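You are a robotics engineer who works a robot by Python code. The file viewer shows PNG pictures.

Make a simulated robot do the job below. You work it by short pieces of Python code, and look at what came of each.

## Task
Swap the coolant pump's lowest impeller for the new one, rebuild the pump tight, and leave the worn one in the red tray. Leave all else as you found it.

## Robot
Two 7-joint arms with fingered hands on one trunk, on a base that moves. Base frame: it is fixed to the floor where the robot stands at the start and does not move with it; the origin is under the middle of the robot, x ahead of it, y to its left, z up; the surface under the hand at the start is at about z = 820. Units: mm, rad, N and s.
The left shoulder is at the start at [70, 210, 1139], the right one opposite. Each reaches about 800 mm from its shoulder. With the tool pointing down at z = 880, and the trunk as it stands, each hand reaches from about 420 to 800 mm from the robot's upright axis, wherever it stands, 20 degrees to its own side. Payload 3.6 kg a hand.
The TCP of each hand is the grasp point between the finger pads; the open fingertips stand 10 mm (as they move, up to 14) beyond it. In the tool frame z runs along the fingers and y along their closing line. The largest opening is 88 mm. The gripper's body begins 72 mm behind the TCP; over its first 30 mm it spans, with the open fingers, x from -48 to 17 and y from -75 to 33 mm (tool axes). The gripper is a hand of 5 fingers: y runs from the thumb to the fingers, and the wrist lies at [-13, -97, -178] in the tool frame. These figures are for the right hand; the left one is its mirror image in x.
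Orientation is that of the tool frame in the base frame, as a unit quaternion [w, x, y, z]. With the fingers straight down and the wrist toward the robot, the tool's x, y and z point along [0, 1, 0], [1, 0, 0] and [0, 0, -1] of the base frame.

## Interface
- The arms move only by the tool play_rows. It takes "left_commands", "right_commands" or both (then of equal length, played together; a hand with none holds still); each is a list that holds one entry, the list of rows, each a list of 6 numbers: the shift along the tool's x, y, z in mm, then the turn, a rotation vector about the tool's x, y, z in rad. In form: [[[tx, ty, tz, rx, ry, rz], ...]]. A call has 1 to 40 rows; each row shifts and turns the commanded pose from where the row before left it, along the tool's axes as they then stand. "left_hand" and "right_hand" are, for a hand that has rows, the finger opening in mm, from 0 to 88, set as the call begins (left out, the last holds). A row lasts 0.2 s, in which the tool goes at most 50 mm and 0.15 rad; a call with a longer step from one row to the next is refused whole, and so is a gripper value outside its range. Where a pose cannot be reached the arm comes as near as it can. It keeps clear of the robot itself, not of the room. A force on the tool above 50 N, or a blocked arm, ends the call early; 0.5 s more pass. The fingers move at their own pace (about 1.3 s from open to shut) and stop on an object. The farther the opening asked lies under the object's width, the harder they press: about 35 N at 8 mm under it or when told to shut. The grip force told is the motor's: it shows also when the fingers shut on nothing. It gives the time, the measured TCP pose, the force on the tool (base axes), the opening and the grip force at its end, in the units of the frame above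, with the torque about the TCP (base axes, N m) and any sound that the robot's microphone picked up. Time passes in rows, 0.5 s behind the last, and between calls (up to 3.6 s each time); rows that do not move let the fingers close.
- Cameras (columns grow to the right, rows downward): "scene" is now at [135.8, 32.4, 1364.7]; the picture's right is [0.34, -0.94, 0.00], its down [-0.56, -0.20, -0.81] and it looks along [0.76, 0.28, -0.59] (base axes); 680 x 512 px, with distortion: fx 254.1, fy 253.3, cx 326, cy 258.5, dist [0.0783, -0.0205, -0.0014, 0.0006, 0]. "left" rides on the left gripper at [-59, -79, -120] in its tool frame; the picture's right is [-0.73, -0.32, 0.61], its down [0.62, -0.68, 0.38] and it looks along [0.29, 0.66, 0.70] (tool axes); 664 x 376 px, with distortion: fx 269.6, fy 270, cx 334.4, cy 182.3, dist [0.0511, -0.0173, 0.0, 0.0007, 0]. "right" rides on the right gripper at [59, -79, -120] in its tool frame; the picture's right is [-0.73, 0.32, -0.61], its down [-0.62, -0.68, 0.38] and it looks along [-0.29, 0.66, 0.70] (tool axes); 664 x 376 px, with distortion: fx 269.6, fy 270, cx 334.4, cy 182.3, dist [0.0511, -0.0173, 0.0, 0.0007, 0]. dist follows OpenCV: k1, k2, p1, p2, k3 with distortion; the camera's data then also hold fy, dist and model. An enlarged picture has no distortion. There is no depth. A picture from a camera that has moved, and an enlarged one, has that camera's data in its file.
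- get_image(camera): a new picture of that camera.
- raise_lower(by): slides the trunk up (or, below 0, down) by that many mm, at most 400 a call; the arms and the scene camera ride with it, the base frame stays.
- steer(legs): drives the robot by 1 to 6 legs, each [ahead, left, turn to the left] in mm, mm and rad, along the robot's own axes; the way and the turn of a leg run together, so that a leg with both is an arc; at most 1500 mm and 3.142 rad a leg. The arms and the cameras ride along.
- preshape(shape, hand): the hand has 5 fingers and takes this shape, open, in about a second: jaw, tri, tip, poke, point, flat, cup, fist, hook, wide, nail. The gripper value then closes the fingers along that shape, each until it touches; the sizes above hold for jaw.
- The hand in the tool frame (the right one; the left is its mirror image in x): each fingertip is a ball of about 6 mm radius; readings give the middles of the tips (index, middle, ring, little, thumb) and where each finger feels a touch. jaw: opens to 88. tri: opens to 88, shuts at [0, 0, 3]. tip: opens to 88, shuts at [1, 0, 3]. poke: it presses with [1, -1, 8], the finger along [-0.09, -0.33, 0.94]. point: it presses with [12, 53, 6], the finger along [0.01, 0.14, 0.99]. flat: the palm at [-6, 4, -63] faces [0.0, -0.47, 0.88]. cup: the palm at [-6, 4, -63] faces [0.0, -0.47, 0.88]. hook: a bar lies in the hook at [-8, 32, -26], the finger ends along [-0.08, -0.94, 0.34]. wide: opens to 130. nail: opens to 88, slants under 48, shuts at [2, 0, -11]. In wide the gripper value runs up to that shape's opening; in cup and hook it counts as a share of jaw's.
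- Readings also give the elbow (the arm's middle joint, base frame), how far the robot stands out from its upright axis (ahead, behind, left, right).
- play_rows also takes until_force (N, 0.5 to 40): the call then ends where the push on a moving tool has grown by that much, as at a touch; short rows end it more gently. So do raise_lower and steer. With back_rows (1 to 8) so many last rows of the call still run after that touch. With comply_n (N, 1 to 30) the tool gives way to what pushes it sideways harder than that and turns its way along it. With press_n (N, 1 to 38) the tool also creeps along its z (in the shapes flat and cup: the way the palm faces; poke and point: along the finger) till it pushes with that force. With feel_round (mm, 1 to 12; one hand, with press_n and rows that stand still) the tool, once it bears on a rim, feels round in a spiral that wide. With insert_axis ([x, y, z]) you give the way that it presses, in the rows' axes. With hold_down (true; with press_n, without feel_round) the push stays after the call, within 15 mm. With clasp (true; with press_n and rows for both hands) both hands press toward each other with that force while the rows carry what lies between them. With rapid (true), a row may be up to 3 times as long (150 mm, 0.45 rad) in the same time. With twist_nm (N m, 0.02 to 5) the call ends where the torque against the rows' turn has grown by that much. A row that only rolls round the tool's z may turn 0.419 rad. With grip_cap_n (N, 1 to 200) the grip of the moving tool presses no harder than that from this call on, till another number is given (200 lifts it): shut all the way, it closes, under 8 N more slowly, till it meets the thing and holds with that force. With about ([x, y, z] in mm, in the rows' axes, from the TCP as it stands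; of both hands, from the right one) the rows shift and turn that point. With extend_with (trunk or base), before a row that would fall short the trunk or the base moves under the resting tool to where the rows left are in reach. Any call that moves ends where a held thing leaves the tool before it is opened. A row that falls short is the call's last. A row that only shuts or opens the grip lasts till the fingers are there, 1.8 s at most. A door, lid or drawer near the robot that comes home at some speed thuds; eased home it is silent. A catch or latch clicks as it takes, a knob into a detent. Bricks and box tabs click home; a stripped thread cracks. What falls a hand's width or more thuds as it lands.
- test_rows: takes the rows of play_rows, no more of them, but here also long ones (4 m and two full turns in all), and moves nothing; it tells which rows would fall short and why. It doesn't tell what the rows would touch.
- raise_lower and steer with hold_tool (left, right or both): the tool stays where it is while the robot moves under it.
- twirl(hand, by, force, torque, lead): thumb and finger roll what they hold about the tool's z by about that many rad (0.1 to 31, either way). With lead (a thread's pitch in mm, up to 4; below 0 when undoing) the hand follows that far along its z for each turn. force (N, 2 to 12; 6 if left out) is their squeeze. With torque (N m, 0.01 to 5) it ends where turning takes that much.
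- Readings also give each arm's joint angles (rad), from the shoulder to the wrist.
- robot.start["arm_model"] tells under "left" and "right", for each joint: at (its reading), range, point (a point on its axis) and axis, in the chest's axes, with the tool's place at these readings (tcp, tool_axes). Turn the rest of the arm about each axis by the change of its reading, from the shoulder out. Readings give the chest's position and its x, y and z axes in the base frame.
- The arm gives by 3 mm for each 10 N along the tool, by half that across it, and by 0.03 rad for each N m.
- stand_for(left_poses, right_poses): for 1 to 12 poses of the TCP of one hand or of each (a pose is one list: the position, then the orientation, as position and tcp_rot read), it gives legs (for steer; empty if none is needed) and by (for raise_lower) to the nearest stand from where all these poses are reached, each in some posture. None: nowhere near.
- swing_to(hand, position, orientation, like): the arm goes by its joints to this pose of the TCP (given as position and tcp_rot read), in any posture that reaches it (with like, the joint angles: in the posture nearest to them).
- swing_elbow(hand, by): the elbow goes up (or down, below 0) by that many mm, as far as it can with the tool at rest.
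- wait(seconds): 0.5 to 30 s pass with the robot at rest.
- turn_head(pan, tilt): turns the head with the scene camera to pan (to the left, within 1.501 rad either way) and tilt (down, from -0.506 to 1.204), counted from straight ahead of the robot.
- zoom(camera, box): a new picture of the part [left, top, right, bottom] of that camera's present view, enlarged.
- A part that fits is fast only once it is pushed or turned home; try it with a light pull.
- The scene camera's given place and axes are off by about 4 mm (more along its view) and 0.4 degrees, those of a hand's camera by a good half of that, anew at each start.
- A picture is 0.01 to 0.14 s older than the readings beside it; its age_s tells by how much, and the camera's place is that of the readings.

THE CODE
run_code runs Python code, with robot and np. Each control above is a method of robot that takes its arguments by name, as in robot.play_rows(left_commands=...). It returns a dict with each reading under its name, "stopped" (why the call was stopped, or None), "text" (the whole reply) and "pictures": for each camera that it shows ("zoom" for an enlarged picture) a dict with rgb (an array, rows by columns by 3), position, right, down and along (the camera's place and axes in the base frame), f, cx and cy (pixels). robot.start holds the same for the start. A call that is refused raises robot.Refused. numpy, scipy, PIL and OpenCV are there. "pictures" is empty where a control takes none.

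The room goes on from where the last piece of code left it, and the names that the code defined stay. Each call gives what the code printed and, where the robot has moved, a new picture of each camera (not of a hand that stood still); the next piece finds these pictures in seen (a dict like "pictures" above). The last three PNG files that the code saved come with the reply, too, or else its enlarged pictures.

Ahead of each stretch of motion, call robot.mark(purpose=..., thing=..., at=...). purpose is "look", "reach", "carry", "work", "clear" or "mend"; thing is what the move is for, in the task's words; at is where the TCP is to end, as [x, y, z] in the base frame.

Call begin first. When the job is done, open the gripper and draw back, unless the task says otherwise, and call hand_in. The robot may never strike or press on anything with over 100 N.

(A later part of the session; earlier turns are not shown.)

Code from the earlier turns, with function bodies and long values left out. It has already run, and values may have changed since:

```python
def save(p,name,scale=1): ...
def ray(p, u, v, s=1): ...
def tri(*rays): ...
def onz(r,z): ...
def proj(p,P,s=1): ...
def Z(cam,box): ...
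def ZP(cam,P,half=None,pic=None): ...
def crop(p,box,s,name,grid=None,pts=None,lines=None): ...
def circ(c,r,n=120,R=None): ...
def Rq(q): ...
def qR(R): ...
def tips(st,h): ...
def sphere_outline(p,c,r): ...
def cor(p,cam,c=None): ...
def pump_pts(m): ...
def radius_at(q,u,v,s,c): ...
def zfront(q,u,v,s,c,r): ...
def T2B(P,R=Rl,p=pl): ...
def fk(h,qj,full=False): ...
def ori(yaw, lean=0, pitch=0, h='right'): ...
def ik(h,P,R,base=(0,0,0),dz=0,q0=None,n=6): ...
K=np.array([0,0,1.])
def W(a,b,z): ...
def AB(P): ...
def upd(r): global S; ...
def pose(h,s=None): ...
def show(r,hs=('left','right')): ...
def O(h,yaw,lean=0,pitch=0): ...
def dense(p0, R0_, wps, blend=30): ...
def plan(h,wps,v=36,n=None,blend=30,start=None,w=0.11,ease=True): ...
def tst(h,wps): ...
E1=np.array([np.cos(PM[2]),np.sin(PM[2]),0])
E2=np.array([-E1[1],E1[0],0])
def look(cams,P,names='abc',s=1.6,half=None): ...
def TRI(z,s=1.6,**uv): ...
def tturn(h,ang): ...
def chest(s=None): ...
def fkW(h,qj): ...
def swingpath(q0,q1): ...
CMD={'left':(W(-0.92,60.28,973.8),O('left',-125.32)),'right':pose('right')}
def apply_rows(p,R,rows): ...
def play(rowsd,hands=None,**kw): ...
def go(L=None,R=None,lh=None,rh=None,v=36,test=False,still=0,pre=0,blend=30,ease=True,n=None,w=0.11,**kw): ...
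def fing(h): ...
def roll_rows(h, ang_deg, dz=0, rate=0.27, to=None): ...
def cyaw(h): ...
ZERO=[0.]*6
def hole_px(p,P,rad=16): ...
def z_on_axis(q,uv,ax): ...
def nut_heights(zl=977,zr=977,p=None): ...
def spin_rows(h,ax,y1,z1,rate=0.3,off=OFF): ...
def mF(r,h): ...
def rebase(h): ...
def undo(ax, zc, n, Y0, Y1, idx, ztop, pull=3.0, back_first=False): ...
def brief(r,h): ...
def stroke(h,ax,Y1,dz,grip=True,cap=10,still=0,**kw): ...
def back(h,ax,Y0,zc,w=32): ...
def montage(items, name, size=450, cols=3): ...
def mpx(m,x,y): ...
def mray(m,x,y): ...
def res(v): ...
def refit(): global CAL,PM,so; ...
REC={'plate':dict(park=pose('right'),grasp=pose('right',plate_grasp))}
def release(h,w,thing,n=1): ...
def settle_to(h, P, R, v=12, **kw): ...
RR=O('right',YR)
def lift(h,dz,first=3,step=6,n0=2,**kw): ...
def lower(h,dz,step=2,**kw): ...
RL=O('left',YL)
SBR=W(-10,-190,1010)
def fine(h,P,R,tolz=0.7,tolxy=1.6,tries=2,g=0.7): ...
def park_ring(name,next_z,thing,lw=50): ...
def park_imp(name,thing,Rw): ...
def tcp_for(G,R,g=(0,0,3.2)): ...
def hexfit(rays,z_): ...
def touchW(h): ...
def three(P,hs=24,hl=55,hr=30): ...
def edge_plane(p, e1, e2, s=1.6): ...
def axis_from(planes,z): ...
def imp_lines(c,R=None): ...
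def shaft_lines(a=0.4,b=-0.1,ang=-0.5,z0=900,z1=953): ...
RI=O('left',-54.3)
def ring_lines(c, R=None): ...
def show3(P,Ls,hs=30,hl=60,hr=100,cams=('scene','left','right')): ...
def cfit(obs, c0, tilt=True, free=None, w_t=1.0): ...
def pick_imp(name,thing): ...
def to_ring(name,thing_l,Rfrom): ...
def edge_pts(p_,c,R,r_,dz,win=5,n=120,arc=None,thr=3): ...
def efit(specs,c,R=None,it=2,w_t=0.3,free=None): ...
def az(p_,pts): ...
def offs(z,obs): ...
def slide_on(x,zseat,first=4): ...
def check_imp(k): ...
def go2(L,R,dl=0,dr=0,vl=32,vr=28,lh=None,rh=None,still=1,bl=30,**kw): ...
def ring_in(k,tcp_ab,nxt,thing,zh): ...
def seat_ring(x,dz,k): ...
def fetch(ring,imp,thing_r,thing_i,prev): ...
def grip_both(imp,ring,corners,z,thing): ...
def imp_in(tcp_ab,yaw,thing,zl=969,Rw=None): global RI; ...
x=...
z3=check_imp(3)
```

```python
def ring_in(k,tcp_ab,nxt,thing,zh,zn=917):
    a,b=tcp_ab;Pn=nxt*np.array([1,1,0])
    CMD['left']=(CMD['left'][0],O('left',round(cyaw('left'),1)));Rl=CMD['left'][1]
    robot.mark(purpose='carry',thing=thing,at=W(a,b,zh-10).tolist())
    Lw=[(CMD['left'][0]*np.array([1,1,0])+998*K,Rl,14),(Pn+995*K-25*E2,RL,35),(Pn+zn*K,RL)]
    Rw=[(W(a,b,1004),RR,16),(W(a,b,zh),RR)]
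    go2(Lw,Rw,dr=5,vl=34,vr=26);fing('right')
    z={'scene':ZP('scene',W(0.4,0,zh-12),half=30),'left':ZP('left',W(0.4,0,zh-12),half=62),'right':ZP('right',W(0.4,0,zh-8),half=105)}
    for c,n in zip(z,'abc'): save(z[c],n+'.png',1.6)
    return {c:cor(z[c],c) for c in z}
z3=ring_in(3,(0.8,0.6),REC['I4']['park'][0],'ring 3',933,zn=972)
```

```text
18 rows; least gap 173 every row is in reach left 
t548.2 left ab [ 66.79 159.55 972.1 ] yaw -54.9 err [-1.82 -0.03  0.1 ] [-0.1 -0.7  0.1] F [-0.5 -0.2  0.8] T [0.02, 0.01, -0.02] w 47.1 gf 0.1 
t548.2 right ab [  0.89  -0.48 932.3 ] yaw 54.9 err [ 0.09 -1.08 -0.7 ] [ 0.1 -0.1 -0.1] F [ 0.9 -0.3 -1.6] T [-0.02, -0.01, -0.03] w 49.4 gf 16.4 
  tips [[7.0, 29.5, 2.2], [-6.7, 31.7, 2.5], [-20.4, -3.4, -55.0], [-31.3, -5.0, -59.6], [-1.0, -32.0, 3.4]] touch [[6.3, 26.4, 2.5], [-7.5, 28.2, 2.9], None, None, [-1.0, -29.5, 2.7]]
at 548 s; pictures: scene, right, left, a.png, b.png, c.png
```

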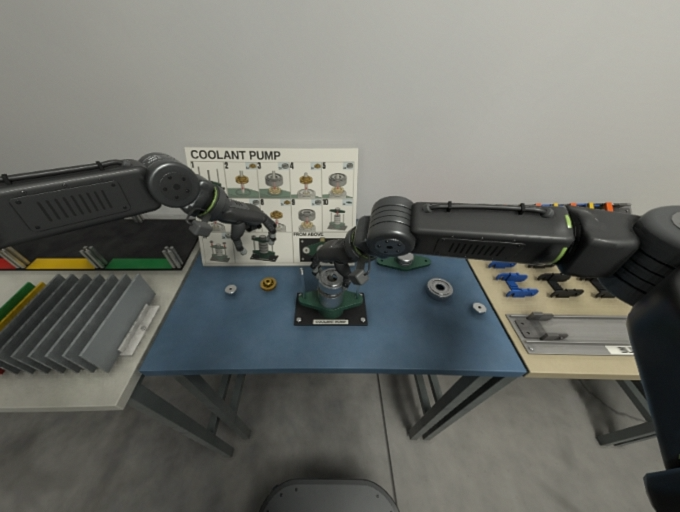

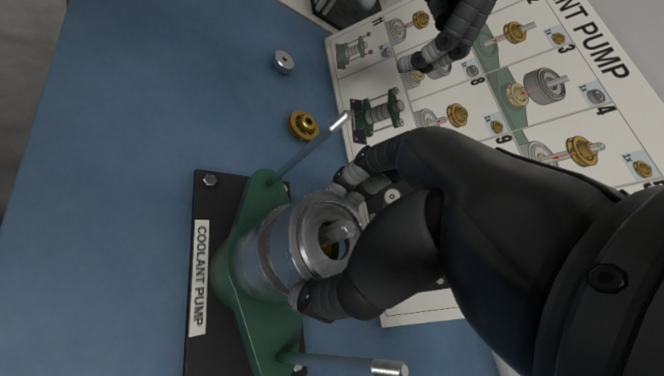

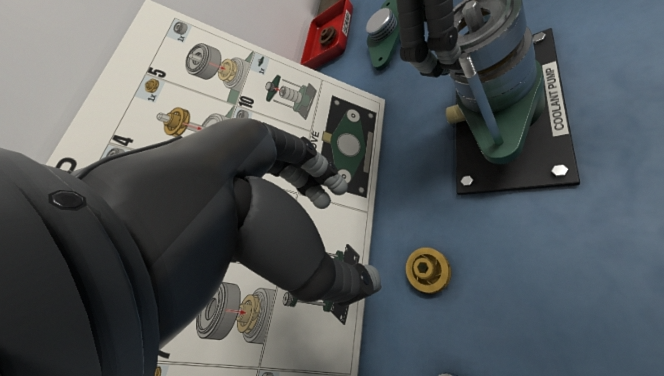

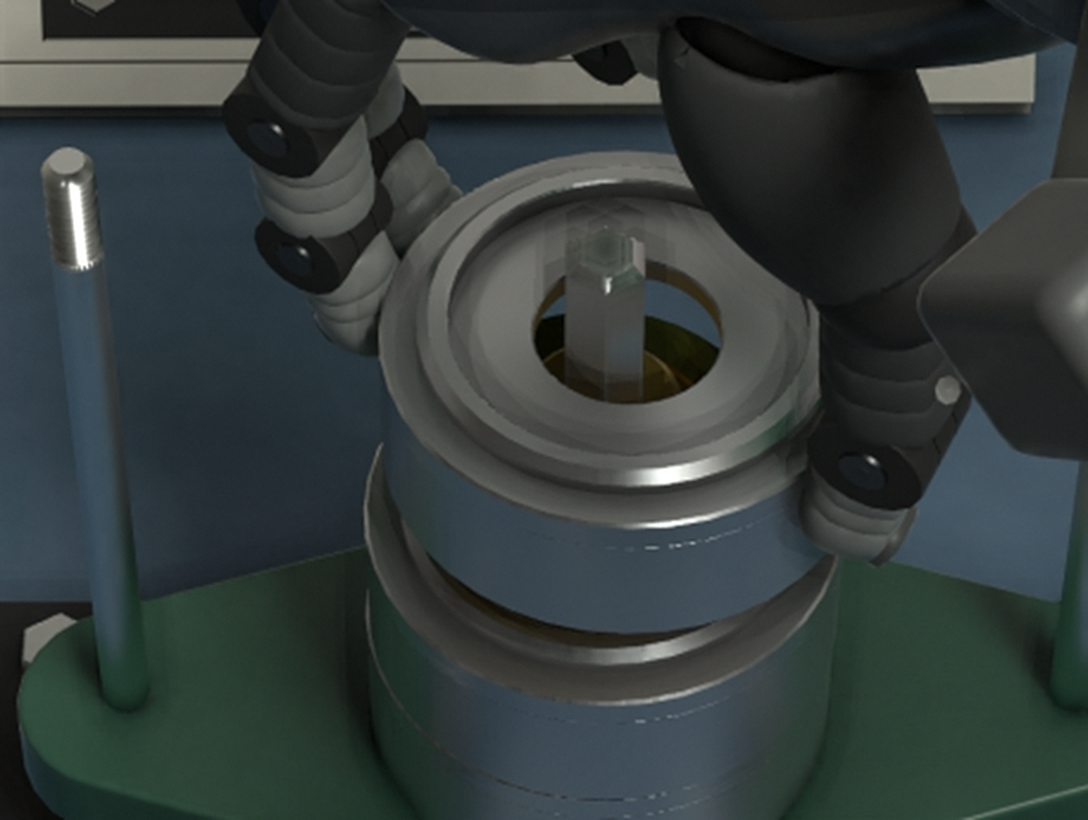

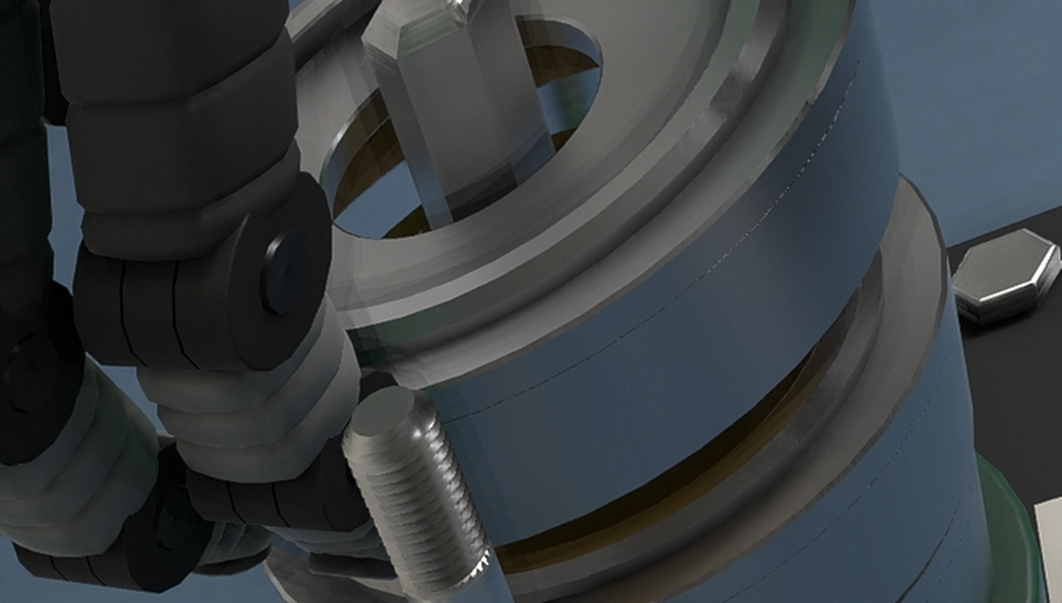

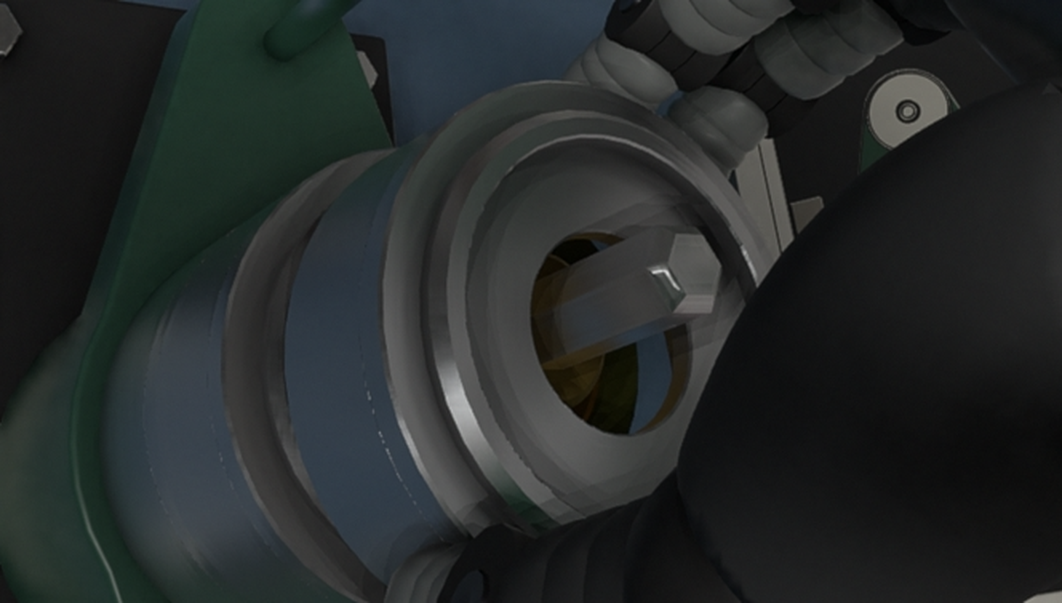

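```python
x=offs(z3,dict(scene=([(533,335),(722,335)],[(566,335),(644,335)]),left=([(324,205),(600,48)],[(400,148),(535,85)]),right=([(572,235),(645,431)],[(600,252),(630,337)])))
x2=offs(z3,dict(scene=([(383,440)],[(364,520)]),left=([(896,140)],[(952,300)])))
if np.linalg.norm(x-x2)<1.8:
    xm=0.6*x+0.4*x2
    robot.mark(purpose='work',thing='ring 3',at=W(1,2,922).tolist())
    z3=seat_ring(xm,11,3)
```

```text
lateral [-2.59  0.86 -3.34] offset a,b [ 1.4  -2.83] res [-0.22  0.07  0.22]
lateral [-2.69  1.85] offset a,b [ 1.88 -2.57] res [ 0. -0.]
t551.1 right ab [  0.12   2.46 920.9 ] yaw 54.9 err [0. 0. 0.] [0. 0. 0.] F [ 0.5 -1.   0.9] T [0.06, -0.04, -0.02] w 49.9 gf 15.8 ["stopped in row 12 (right hand): the force on the tool changed by as much as was asked; the commanded pose now lies on the row's line, as far along as "]
  tips [[7.0, 29.5, 2.2], [-6.8, 31.2, 3.0], [-20.4, -3.4, -55.0], [-31.3, -5.0, -59.6], [0.2, -33.4, 3.3]] touch [[6.2, 26.9, 3.3], [-6.6, 28.4, 3.4], None, None, [-0.6, -28.4, 2.8]]
at 551 s; pictures: scene, right, a.png, b.png, c.png
```

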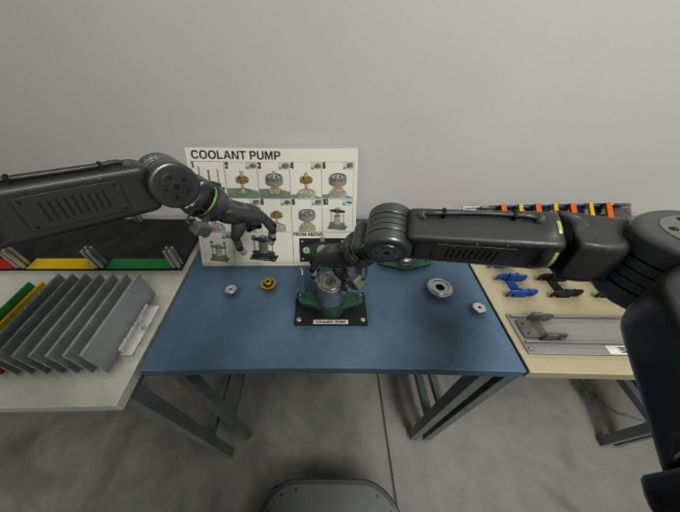

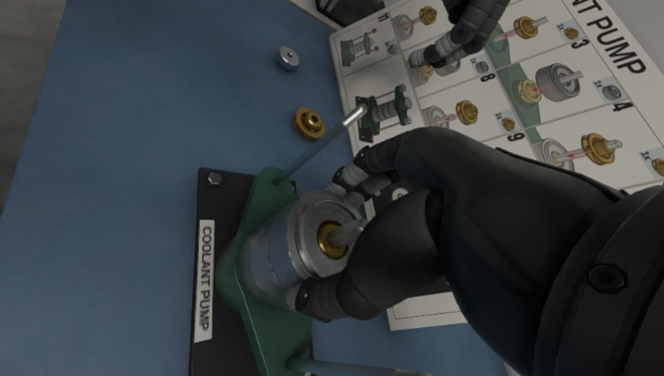

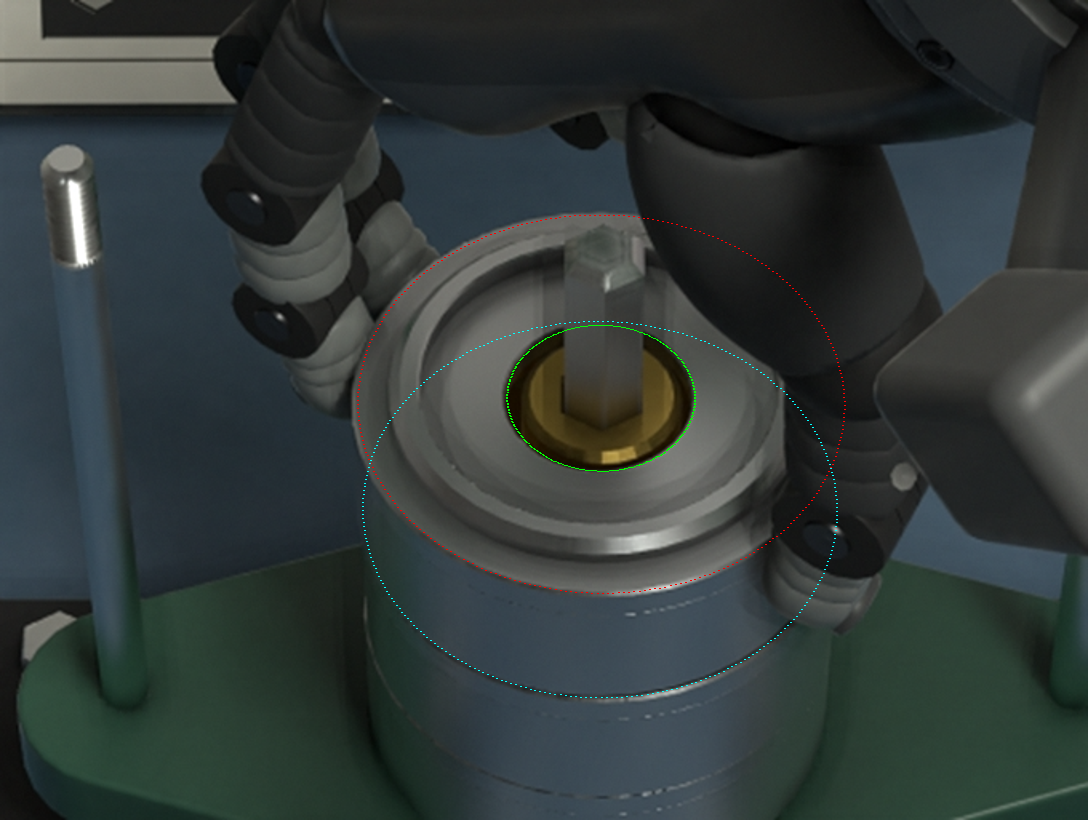

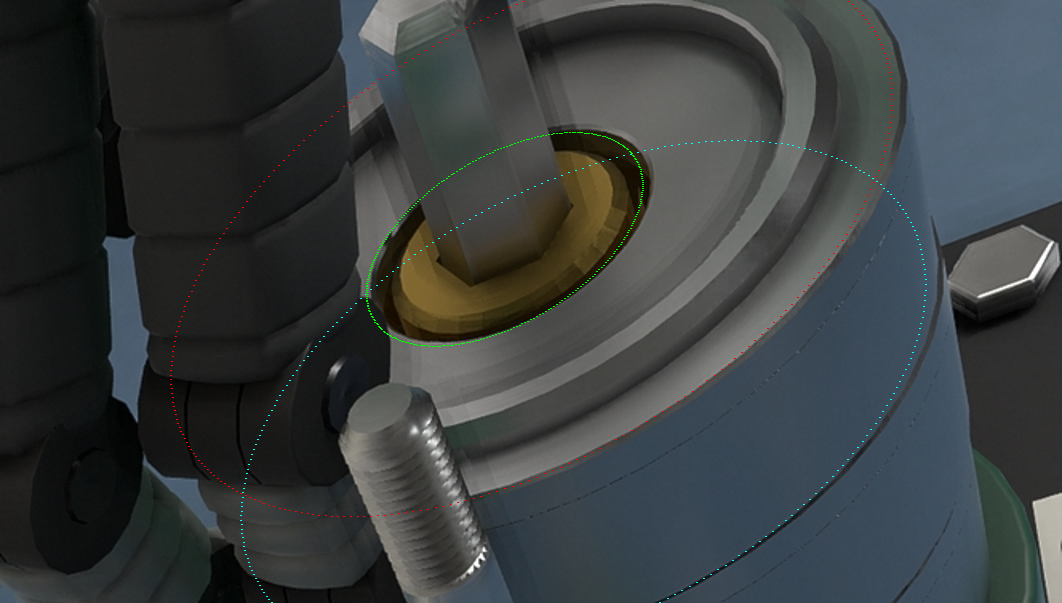

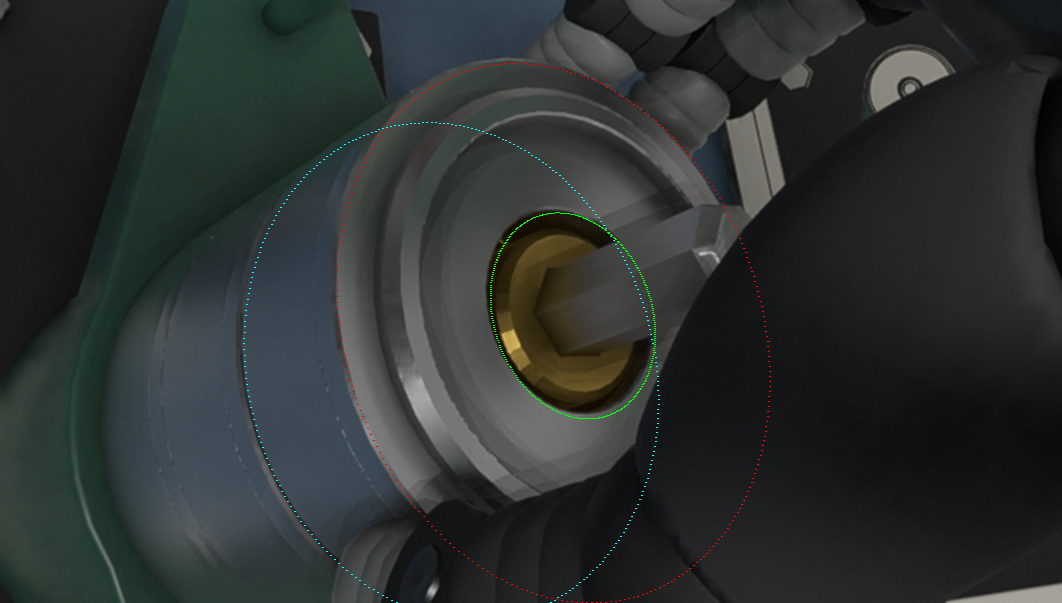

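```python
z3=fetch('R4','I4','ring 4','impeller 4','ring 3')
```

```text
t552.7 right ab [ -0.65   1.36 920.6 ] yaw 54.9 err [-0.77 -1.1  -0.3 ] [-0.1  0.  -0. ] F [-0.   0.   0.3] T [0.0, 0.01, 0.03] w 68.0 gf 0.0 
t557.0 left ab [ 68.69 159.37 835.  ] yaw -54.9 err [-0.43 -0.91  0.5 ] [-0.1 -0.7  0.1] F [0.5 0.5 0.5] T [0.01, 0.02, -0.01] w 47.1 gf 0.1 
t557.0 right ab [  55.59 -268.57  837.6 ] yaw 54.9 err [ 4.14  1.3  -1.  ] [ 0.2 -0.2 -0.1] F [ 0.3 -1.3 -1. ] T [-0.02, -0.02, 0.02] w 69.0 gf 0.1 
left off [ -0.43  -0.91 835.  ] right off [ 4.14  1.3  -1.  ]
at 557 s; pictures: scene, right, left, a.png, b.png, c.png
```

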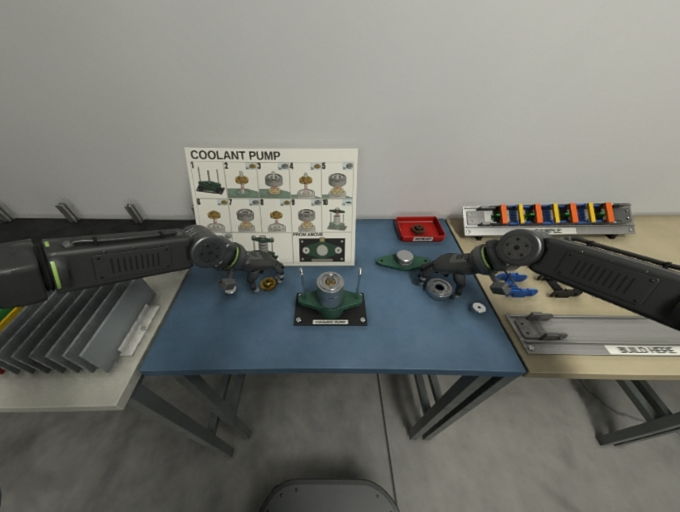

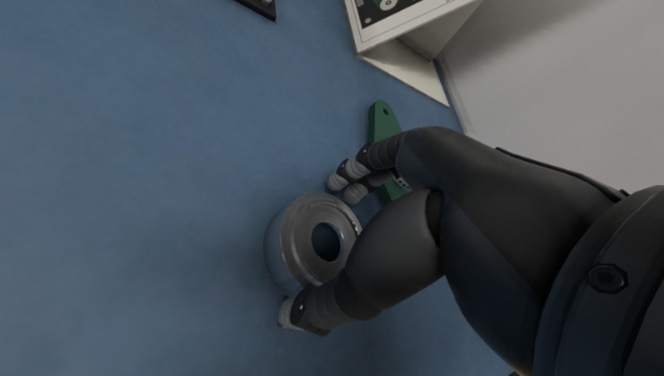

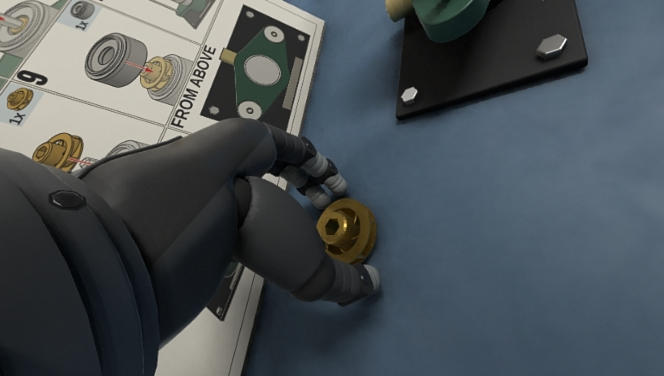

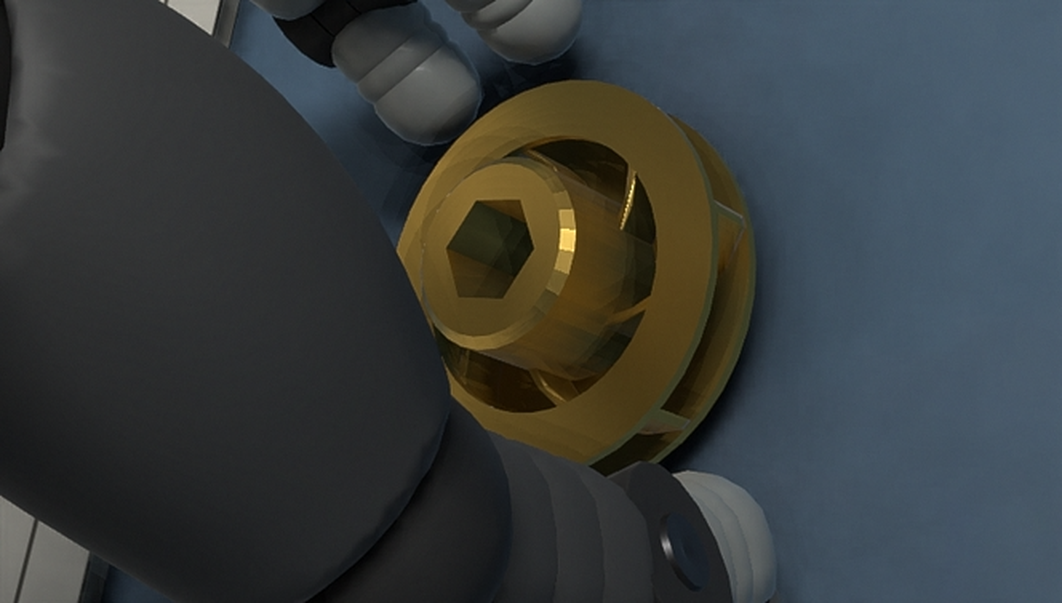

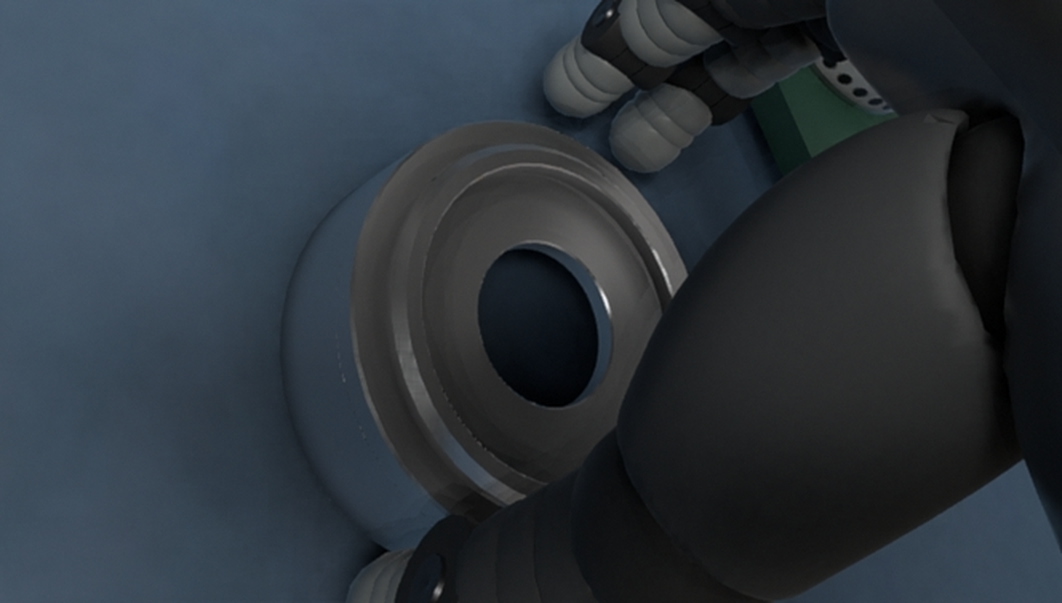

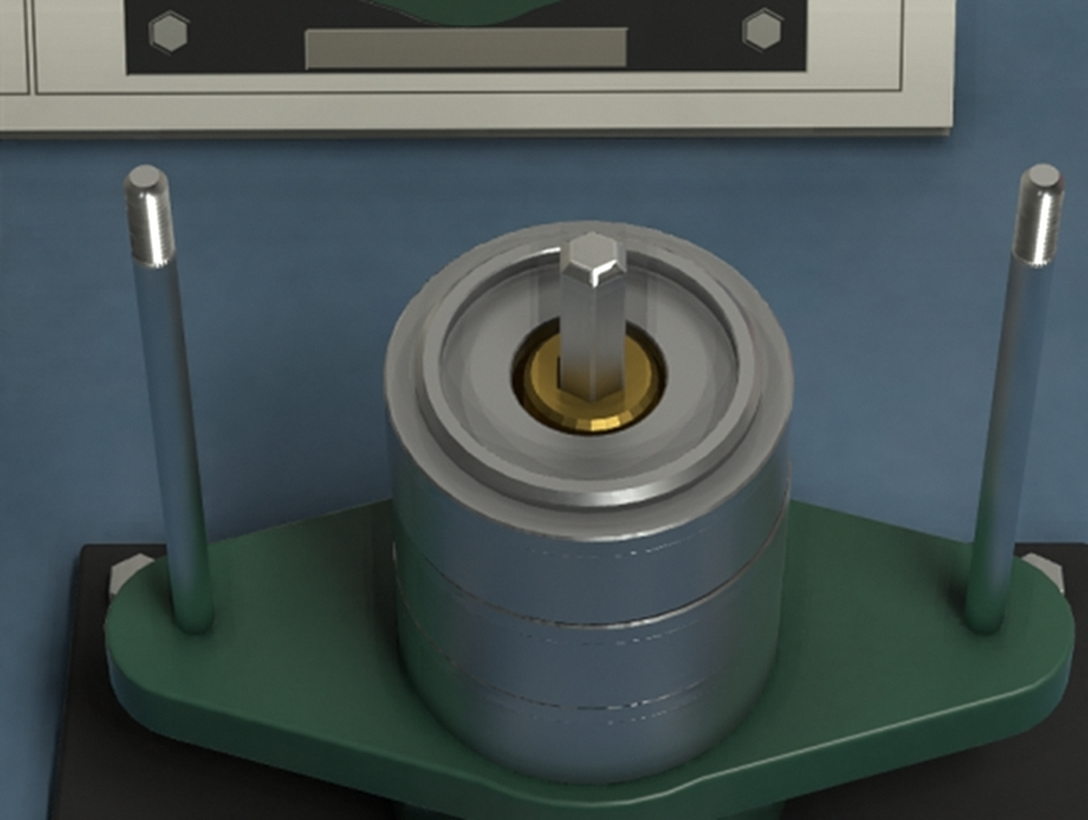

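```python
hx=hexfit([ray(cor(z3['left'],'left'),*u,1.6) for u in [(476,201),(520,199),(534,248),(503,297),(458,297),(446,249)]],842.3);print(hx)
e=W(hx[0][0],hx[0][1],0)-pose('left')[0];e[2]=0;print('corr',e@E1,e@E2)
robot.mark(purpose='reach',thing='impeller 4',at=W(hx[0][0],hx[0][1],830.5).tolist())
Rl_=CMD['left'][1];Rr_=CMD['right'][1];er=-3.2*E1-1.2*E2
play({'left':[np.r_[Rl_.T@(0.35*e-1.3*K),0,0,0]]*2+[np.r_[Rl_.T@(-1.5*K),0,0,0]]*5,'right':[np.r_[Rr_.T@(er/2),0,0,0]]*2+[ZERO]*5},until_force=1.5)
CMD['left']=(pose('left')[0],RL);CMD['right']=(pose('right')[0],RR)
play({'left':[ZERO]*2,'right':[ZERO]*2},{'left':0,'right':0},grip_cap_n=16)
fing('left');fing('right');REC['I4']['pick']=pose('left');rebase('left');REC['R4']['pick']=pose('right');rebase('right')
zh_=Z('left',[280,170,400,290]);save(zh_,'a.png',1.6)
```

```text
(array([ 70.22, 159.  , 842.3 ]), np.float64(-0.8344174566961559), np.float64(5.513600544091944))
corr 1.5371828277780295 -0.3738328447276265
t558.7 left ab [ 71.27 160.4  829.3 ] yaw -54.9 err [0. 0. 0.] [0. 0. 0.] F [0.3 0.1 0.3] T [0.01, 0.02, -0.02] w 47.1 gf 0.1 ["stopped in row 6 (left hand): the force on the tool changed by as much as was asked; the commanded pose now lies on the row's line, as far along as th"]
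t558.7 right ab [  51.24 -269.94  838.1 ] yaw 54.9 err [0. 0. 0.] [0. 0. 0.] F [-0.3 -0.5  0.7] T [0.0, -0.02, -0.02] w 69.0 gf 0.1 ["stopped in row 6 (left hand): the force on the tool changed by as much as was asked; the commanded pose now lies on the row's line, as far along as th"]
t560.5 left ab [ 68.86 159.85 830.1 ] yaw -54.9 err [-2.41 -0.55  0.8 ] [-0.  -0.6  0.1] F [-0.2  0.3  1.2] T [0.03, 0.07, 0.03] w 31.6 gf 11.5 
t560.5 right ab [  51.16 -269.83  838.3 ] yaw 54.9 err [-0.08  0.11  0.2 ] [ 0.2 -0.2 -0.1] F [-0.   0.1  0. ] T [0.02, -0.02, 0.01] w 49.3 gf 16.3 
  tips [[-6.5, 19.2, 3.0], [7.2, 21.4, 3.3], [20.8, -6.1, -51.5], [31.8, -5.3, -57.2], [0.2, -24.3, 2.9]] touch [[-6.0, 16.0, 3.0], [6.7, 18.4, 2.7], None, None, [-0.2, -21.3, 4.4]]
  tips [[7.8, 29.8, 2.8], [-6.4, 31.8, 3.4], [-21.0, -6.0, -51.9], [-30.3, -7.2, -55.4], [0.0, -31.8, 3.2]] touch [[6.1, 26.8, 3.0], [-6.3, 27.8, 2.7], None, None, [0.1, -28.2, 2.7]]
at 560 s; pictures: scene, right, left, a.png
```

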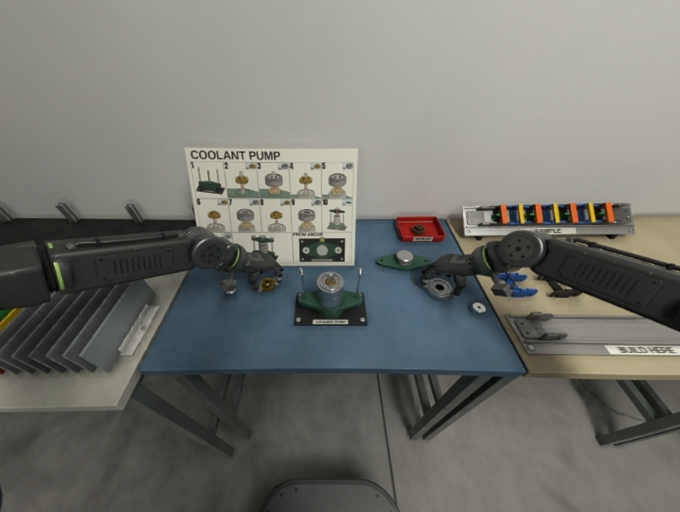

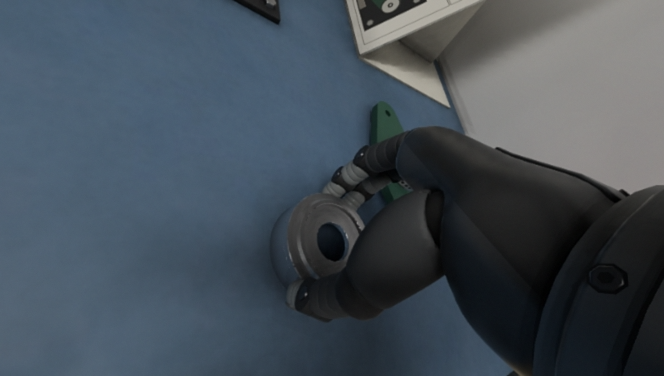

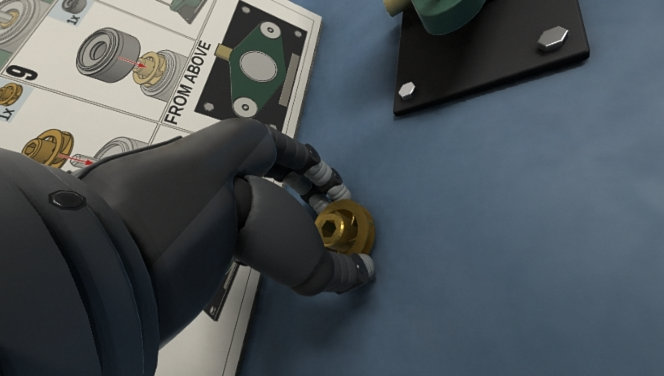

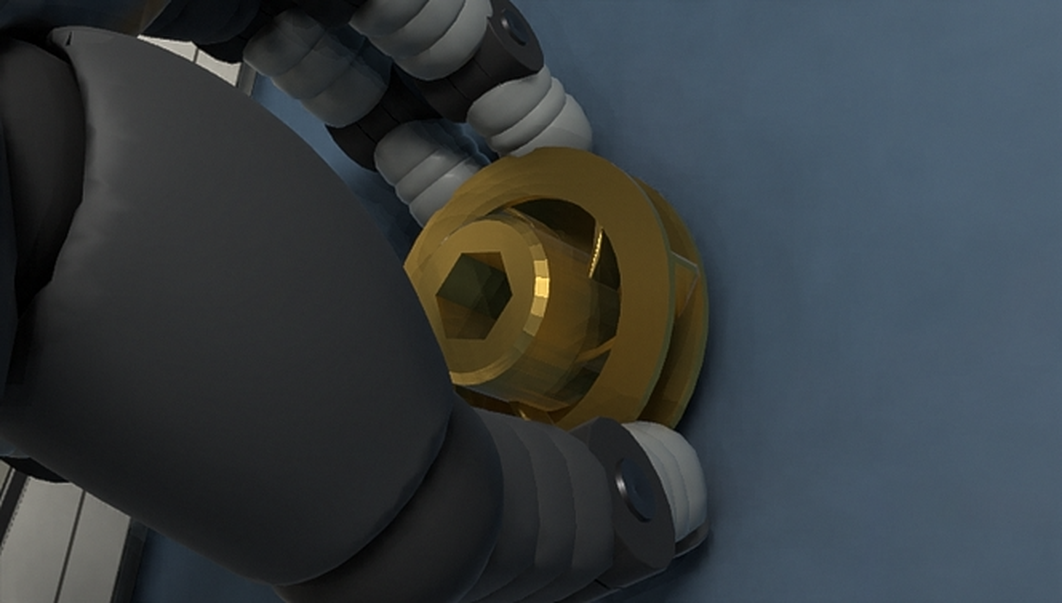

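```python
z3=imp_in((0.2,-2.4),-54.5,'impeller 4')
```

```text
15 every row is in reach
left 
t564.6 left ab [ -0.89  -0.92 967.6 ] yaw -54.4 err [-1.09  1.48 -1.4 ] [-0.1 -0.8  0.1] F [ 0.1 -0.1 -0.8] T [-0.02, 0.0, 0.01] w 30.5 gf 15.6 
t564.6 right ab [ -11.69 -191.51 1009.8 ] yaw 55.0 err [-1.69 -1.51 -0.2 ] [0.2 0.1 0. ] F [-0.1 -0.2 -2.1] T [-0.03, 0.02, 0.02] w 48.6 gf 15.7 
  tips [[-7.6, 20.0, 2.9], [8.1, 21.9, 2.7], [21.1, -3.6, -55.3], [31.4, -4.2, -59.5], [1.4, -22.5, 0.7]] touch [[-6.2, 15.8, 3.0], [8.2, 19.1, 2.0], None, None, [0.7, -19.5, 2.9]]
  tips [[7.5, 29.3, 3.2], [-6.4, 31.8, 3.4], [-21.1, -4.4, -54.7], [-30.6, -5.1, -59.7], [0.0, -31.8, 3.2]] touch [[5.8, 25.6, 3.3], [-7.4, 27.4, 3.1], None, None, [-0.1, -28.5, 2.4]]
at 565 s; pictures: scene, right, left, a.png, b.png, c.png
```

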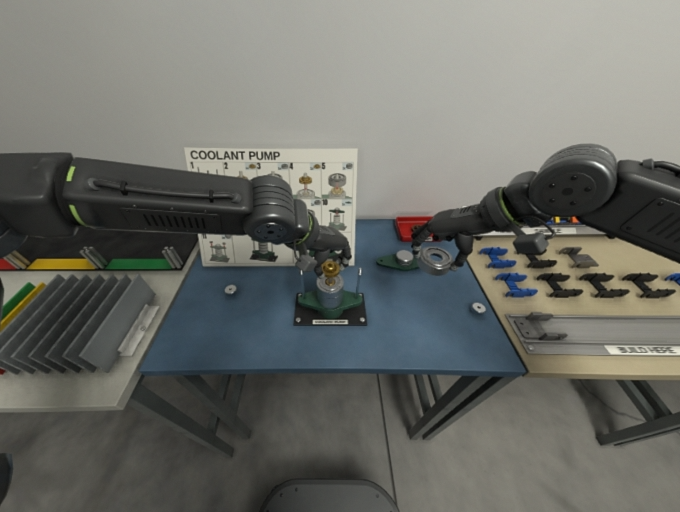

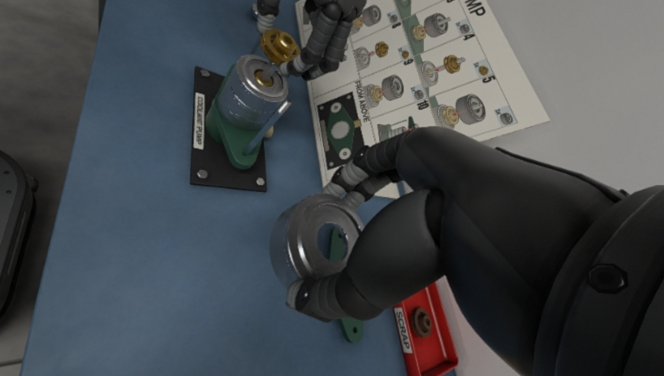

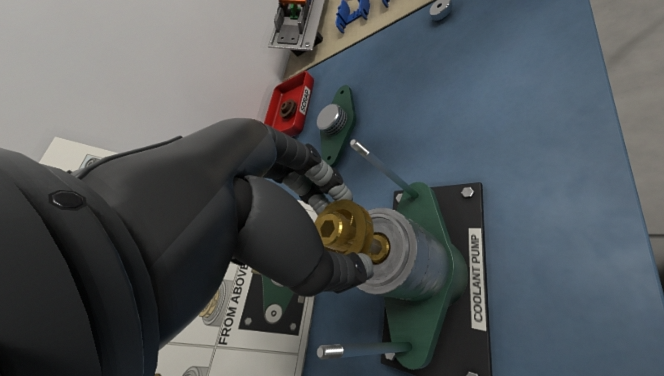

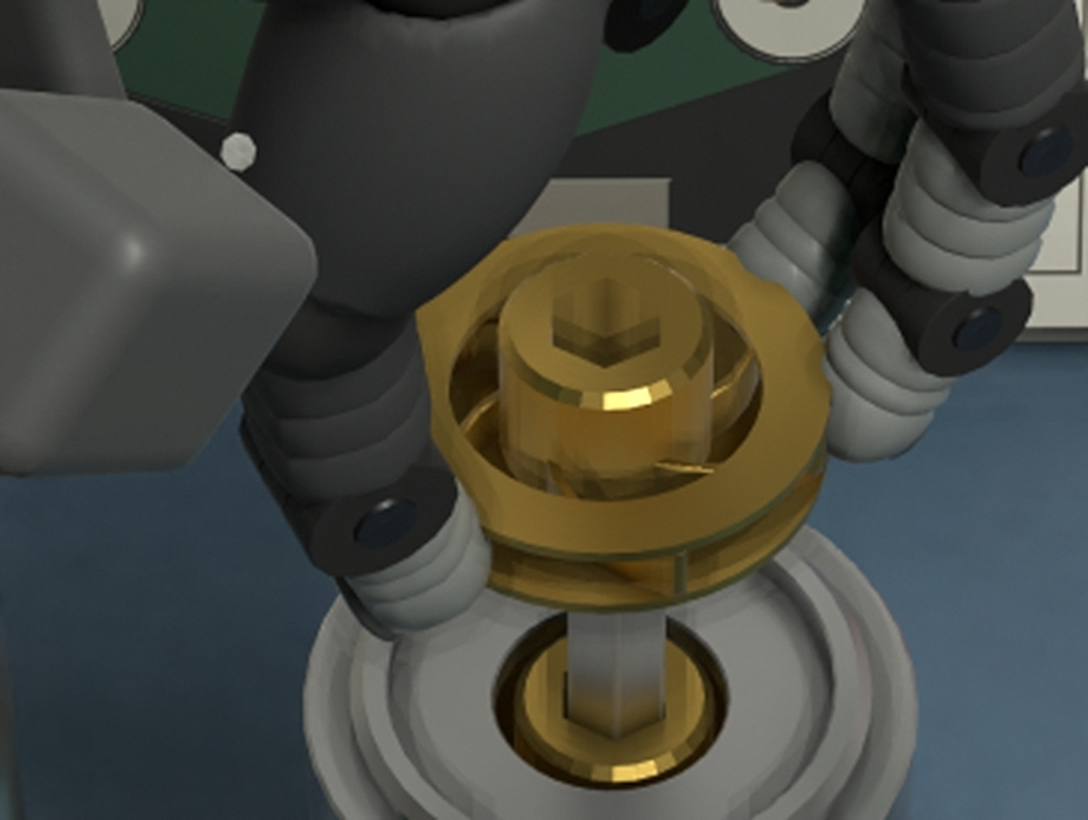

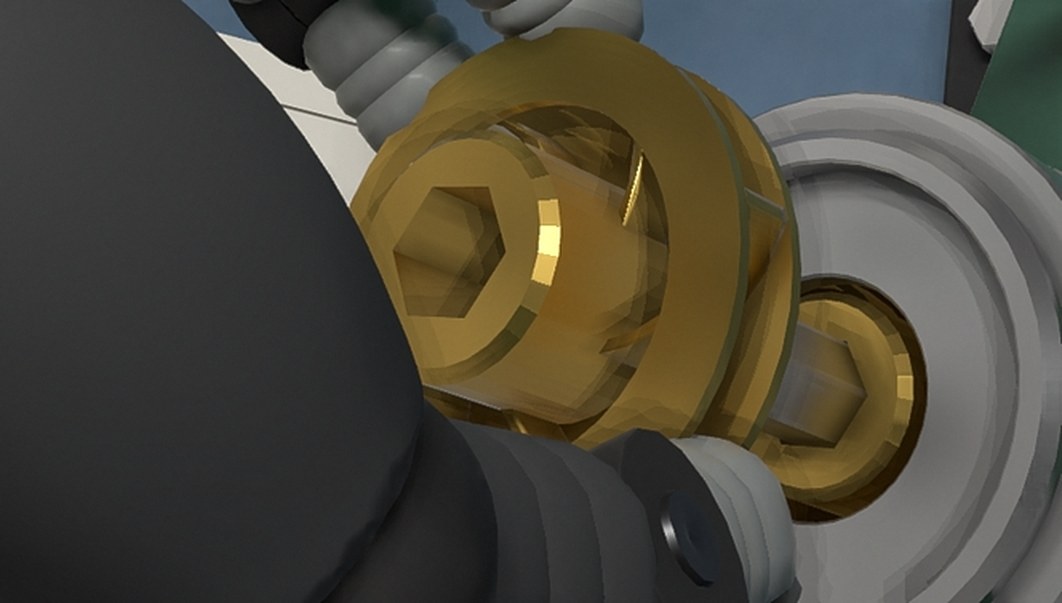

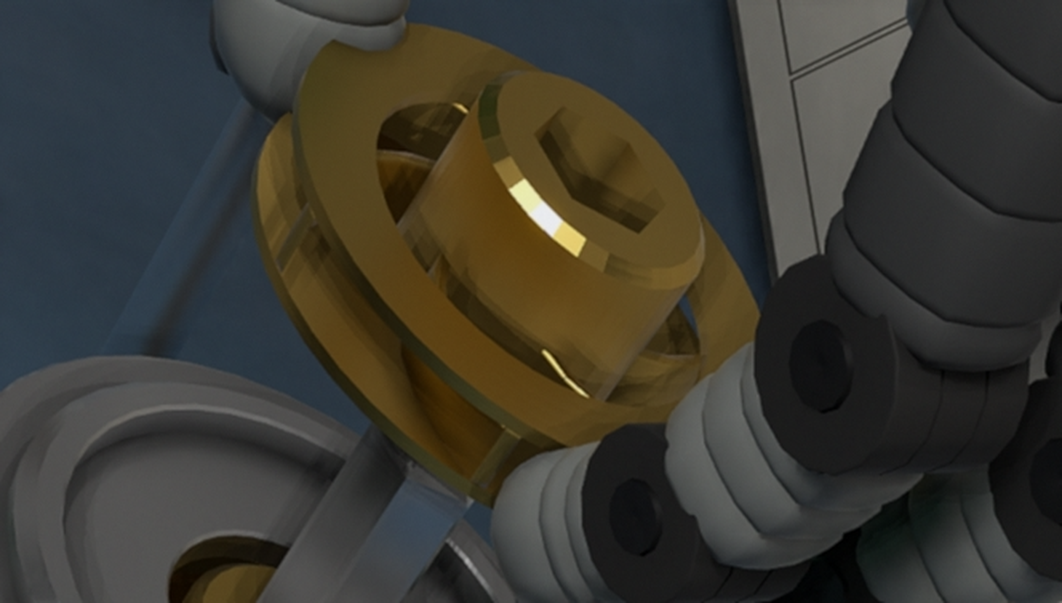

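```python
x=offs(z3,dict(scene=([(499,400),(713,400)],[(568,640),(666,640)]),right=([(438,162),(655,335)],[(325,500),(430,575)]),left=([(432,187),(466,318),(488,186),(409,316)],[(820,331),(790,438)])))
print(hexfit([ray(z3['left'],*u,1.6) for u in [(432,187),(488,186),(505,251),(466,318),(409,316),(393,252)]],981))
print(hexfit([ray(z3['scene'],*u,1.6) for u in [(553,299),(606,277),(660,299),(660,343),(606,367),(553,343)]],981))
if np.linalg.norm(x)<2.5:
    robot.mark(purpose='carry',thing='impeller 4',at=W(0,-2,937).tolist())
    r=slide_on(x,937)
    if pose('left')[0][2]<941: release('left',48,'impeller 4')
    z3=check_imp(4)
```

```text
lateral [1.15 1.17 1.25] offset a,b [-0.6   1.33] res [ 0.18 -0.05 -0.16]
(array([ -1.13,   1.67, 981.  ]), np.float64(-0.09651958075404089), np.float64(5.454442402403416))
(array([ -0.19,   0.83, 981.  ]), np.float64(-0.2100201523680054), np.float64(5.366934302877247))
t568.6 left ab [ -1.09  -2.92 938.  ] yaw -54.4 err [0. 0. 0.] [0. 0. 0.] F [-1.2 -0.6  0.5] T [0.01, 0.01, 0.03] w 30.4 gf 16.2 ["stopped in row 18 (left hand): the force on the tool changed by as much as was asked; the commanded pose now lies on the row's line, as far along as t"]
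  tips [[-7.6, 20.0, 2.9], [8.1, 21.9, 2.7], [21.1, -3.6, -55.3], [31.4, -4.2, -59.5], [1.4, -22.5, 0.7]] touch [[-6.5, 16.2, 2.7], [7.3, 18.9, 2.7], None, None, [1.4, -20.1, 3.3]]
t570.2 left ab [ -1.06  -2.72 938.1 ] yaw -54.4 err [0.03 0.2  0.1 ] [0. 0. 0.] F [-0.6  0.1 -0.2] T [-0.01, 0.04, -0.03] w 48.1 gf 0.1
at 570 s; pictures: scene, left, a.png, b.png
```

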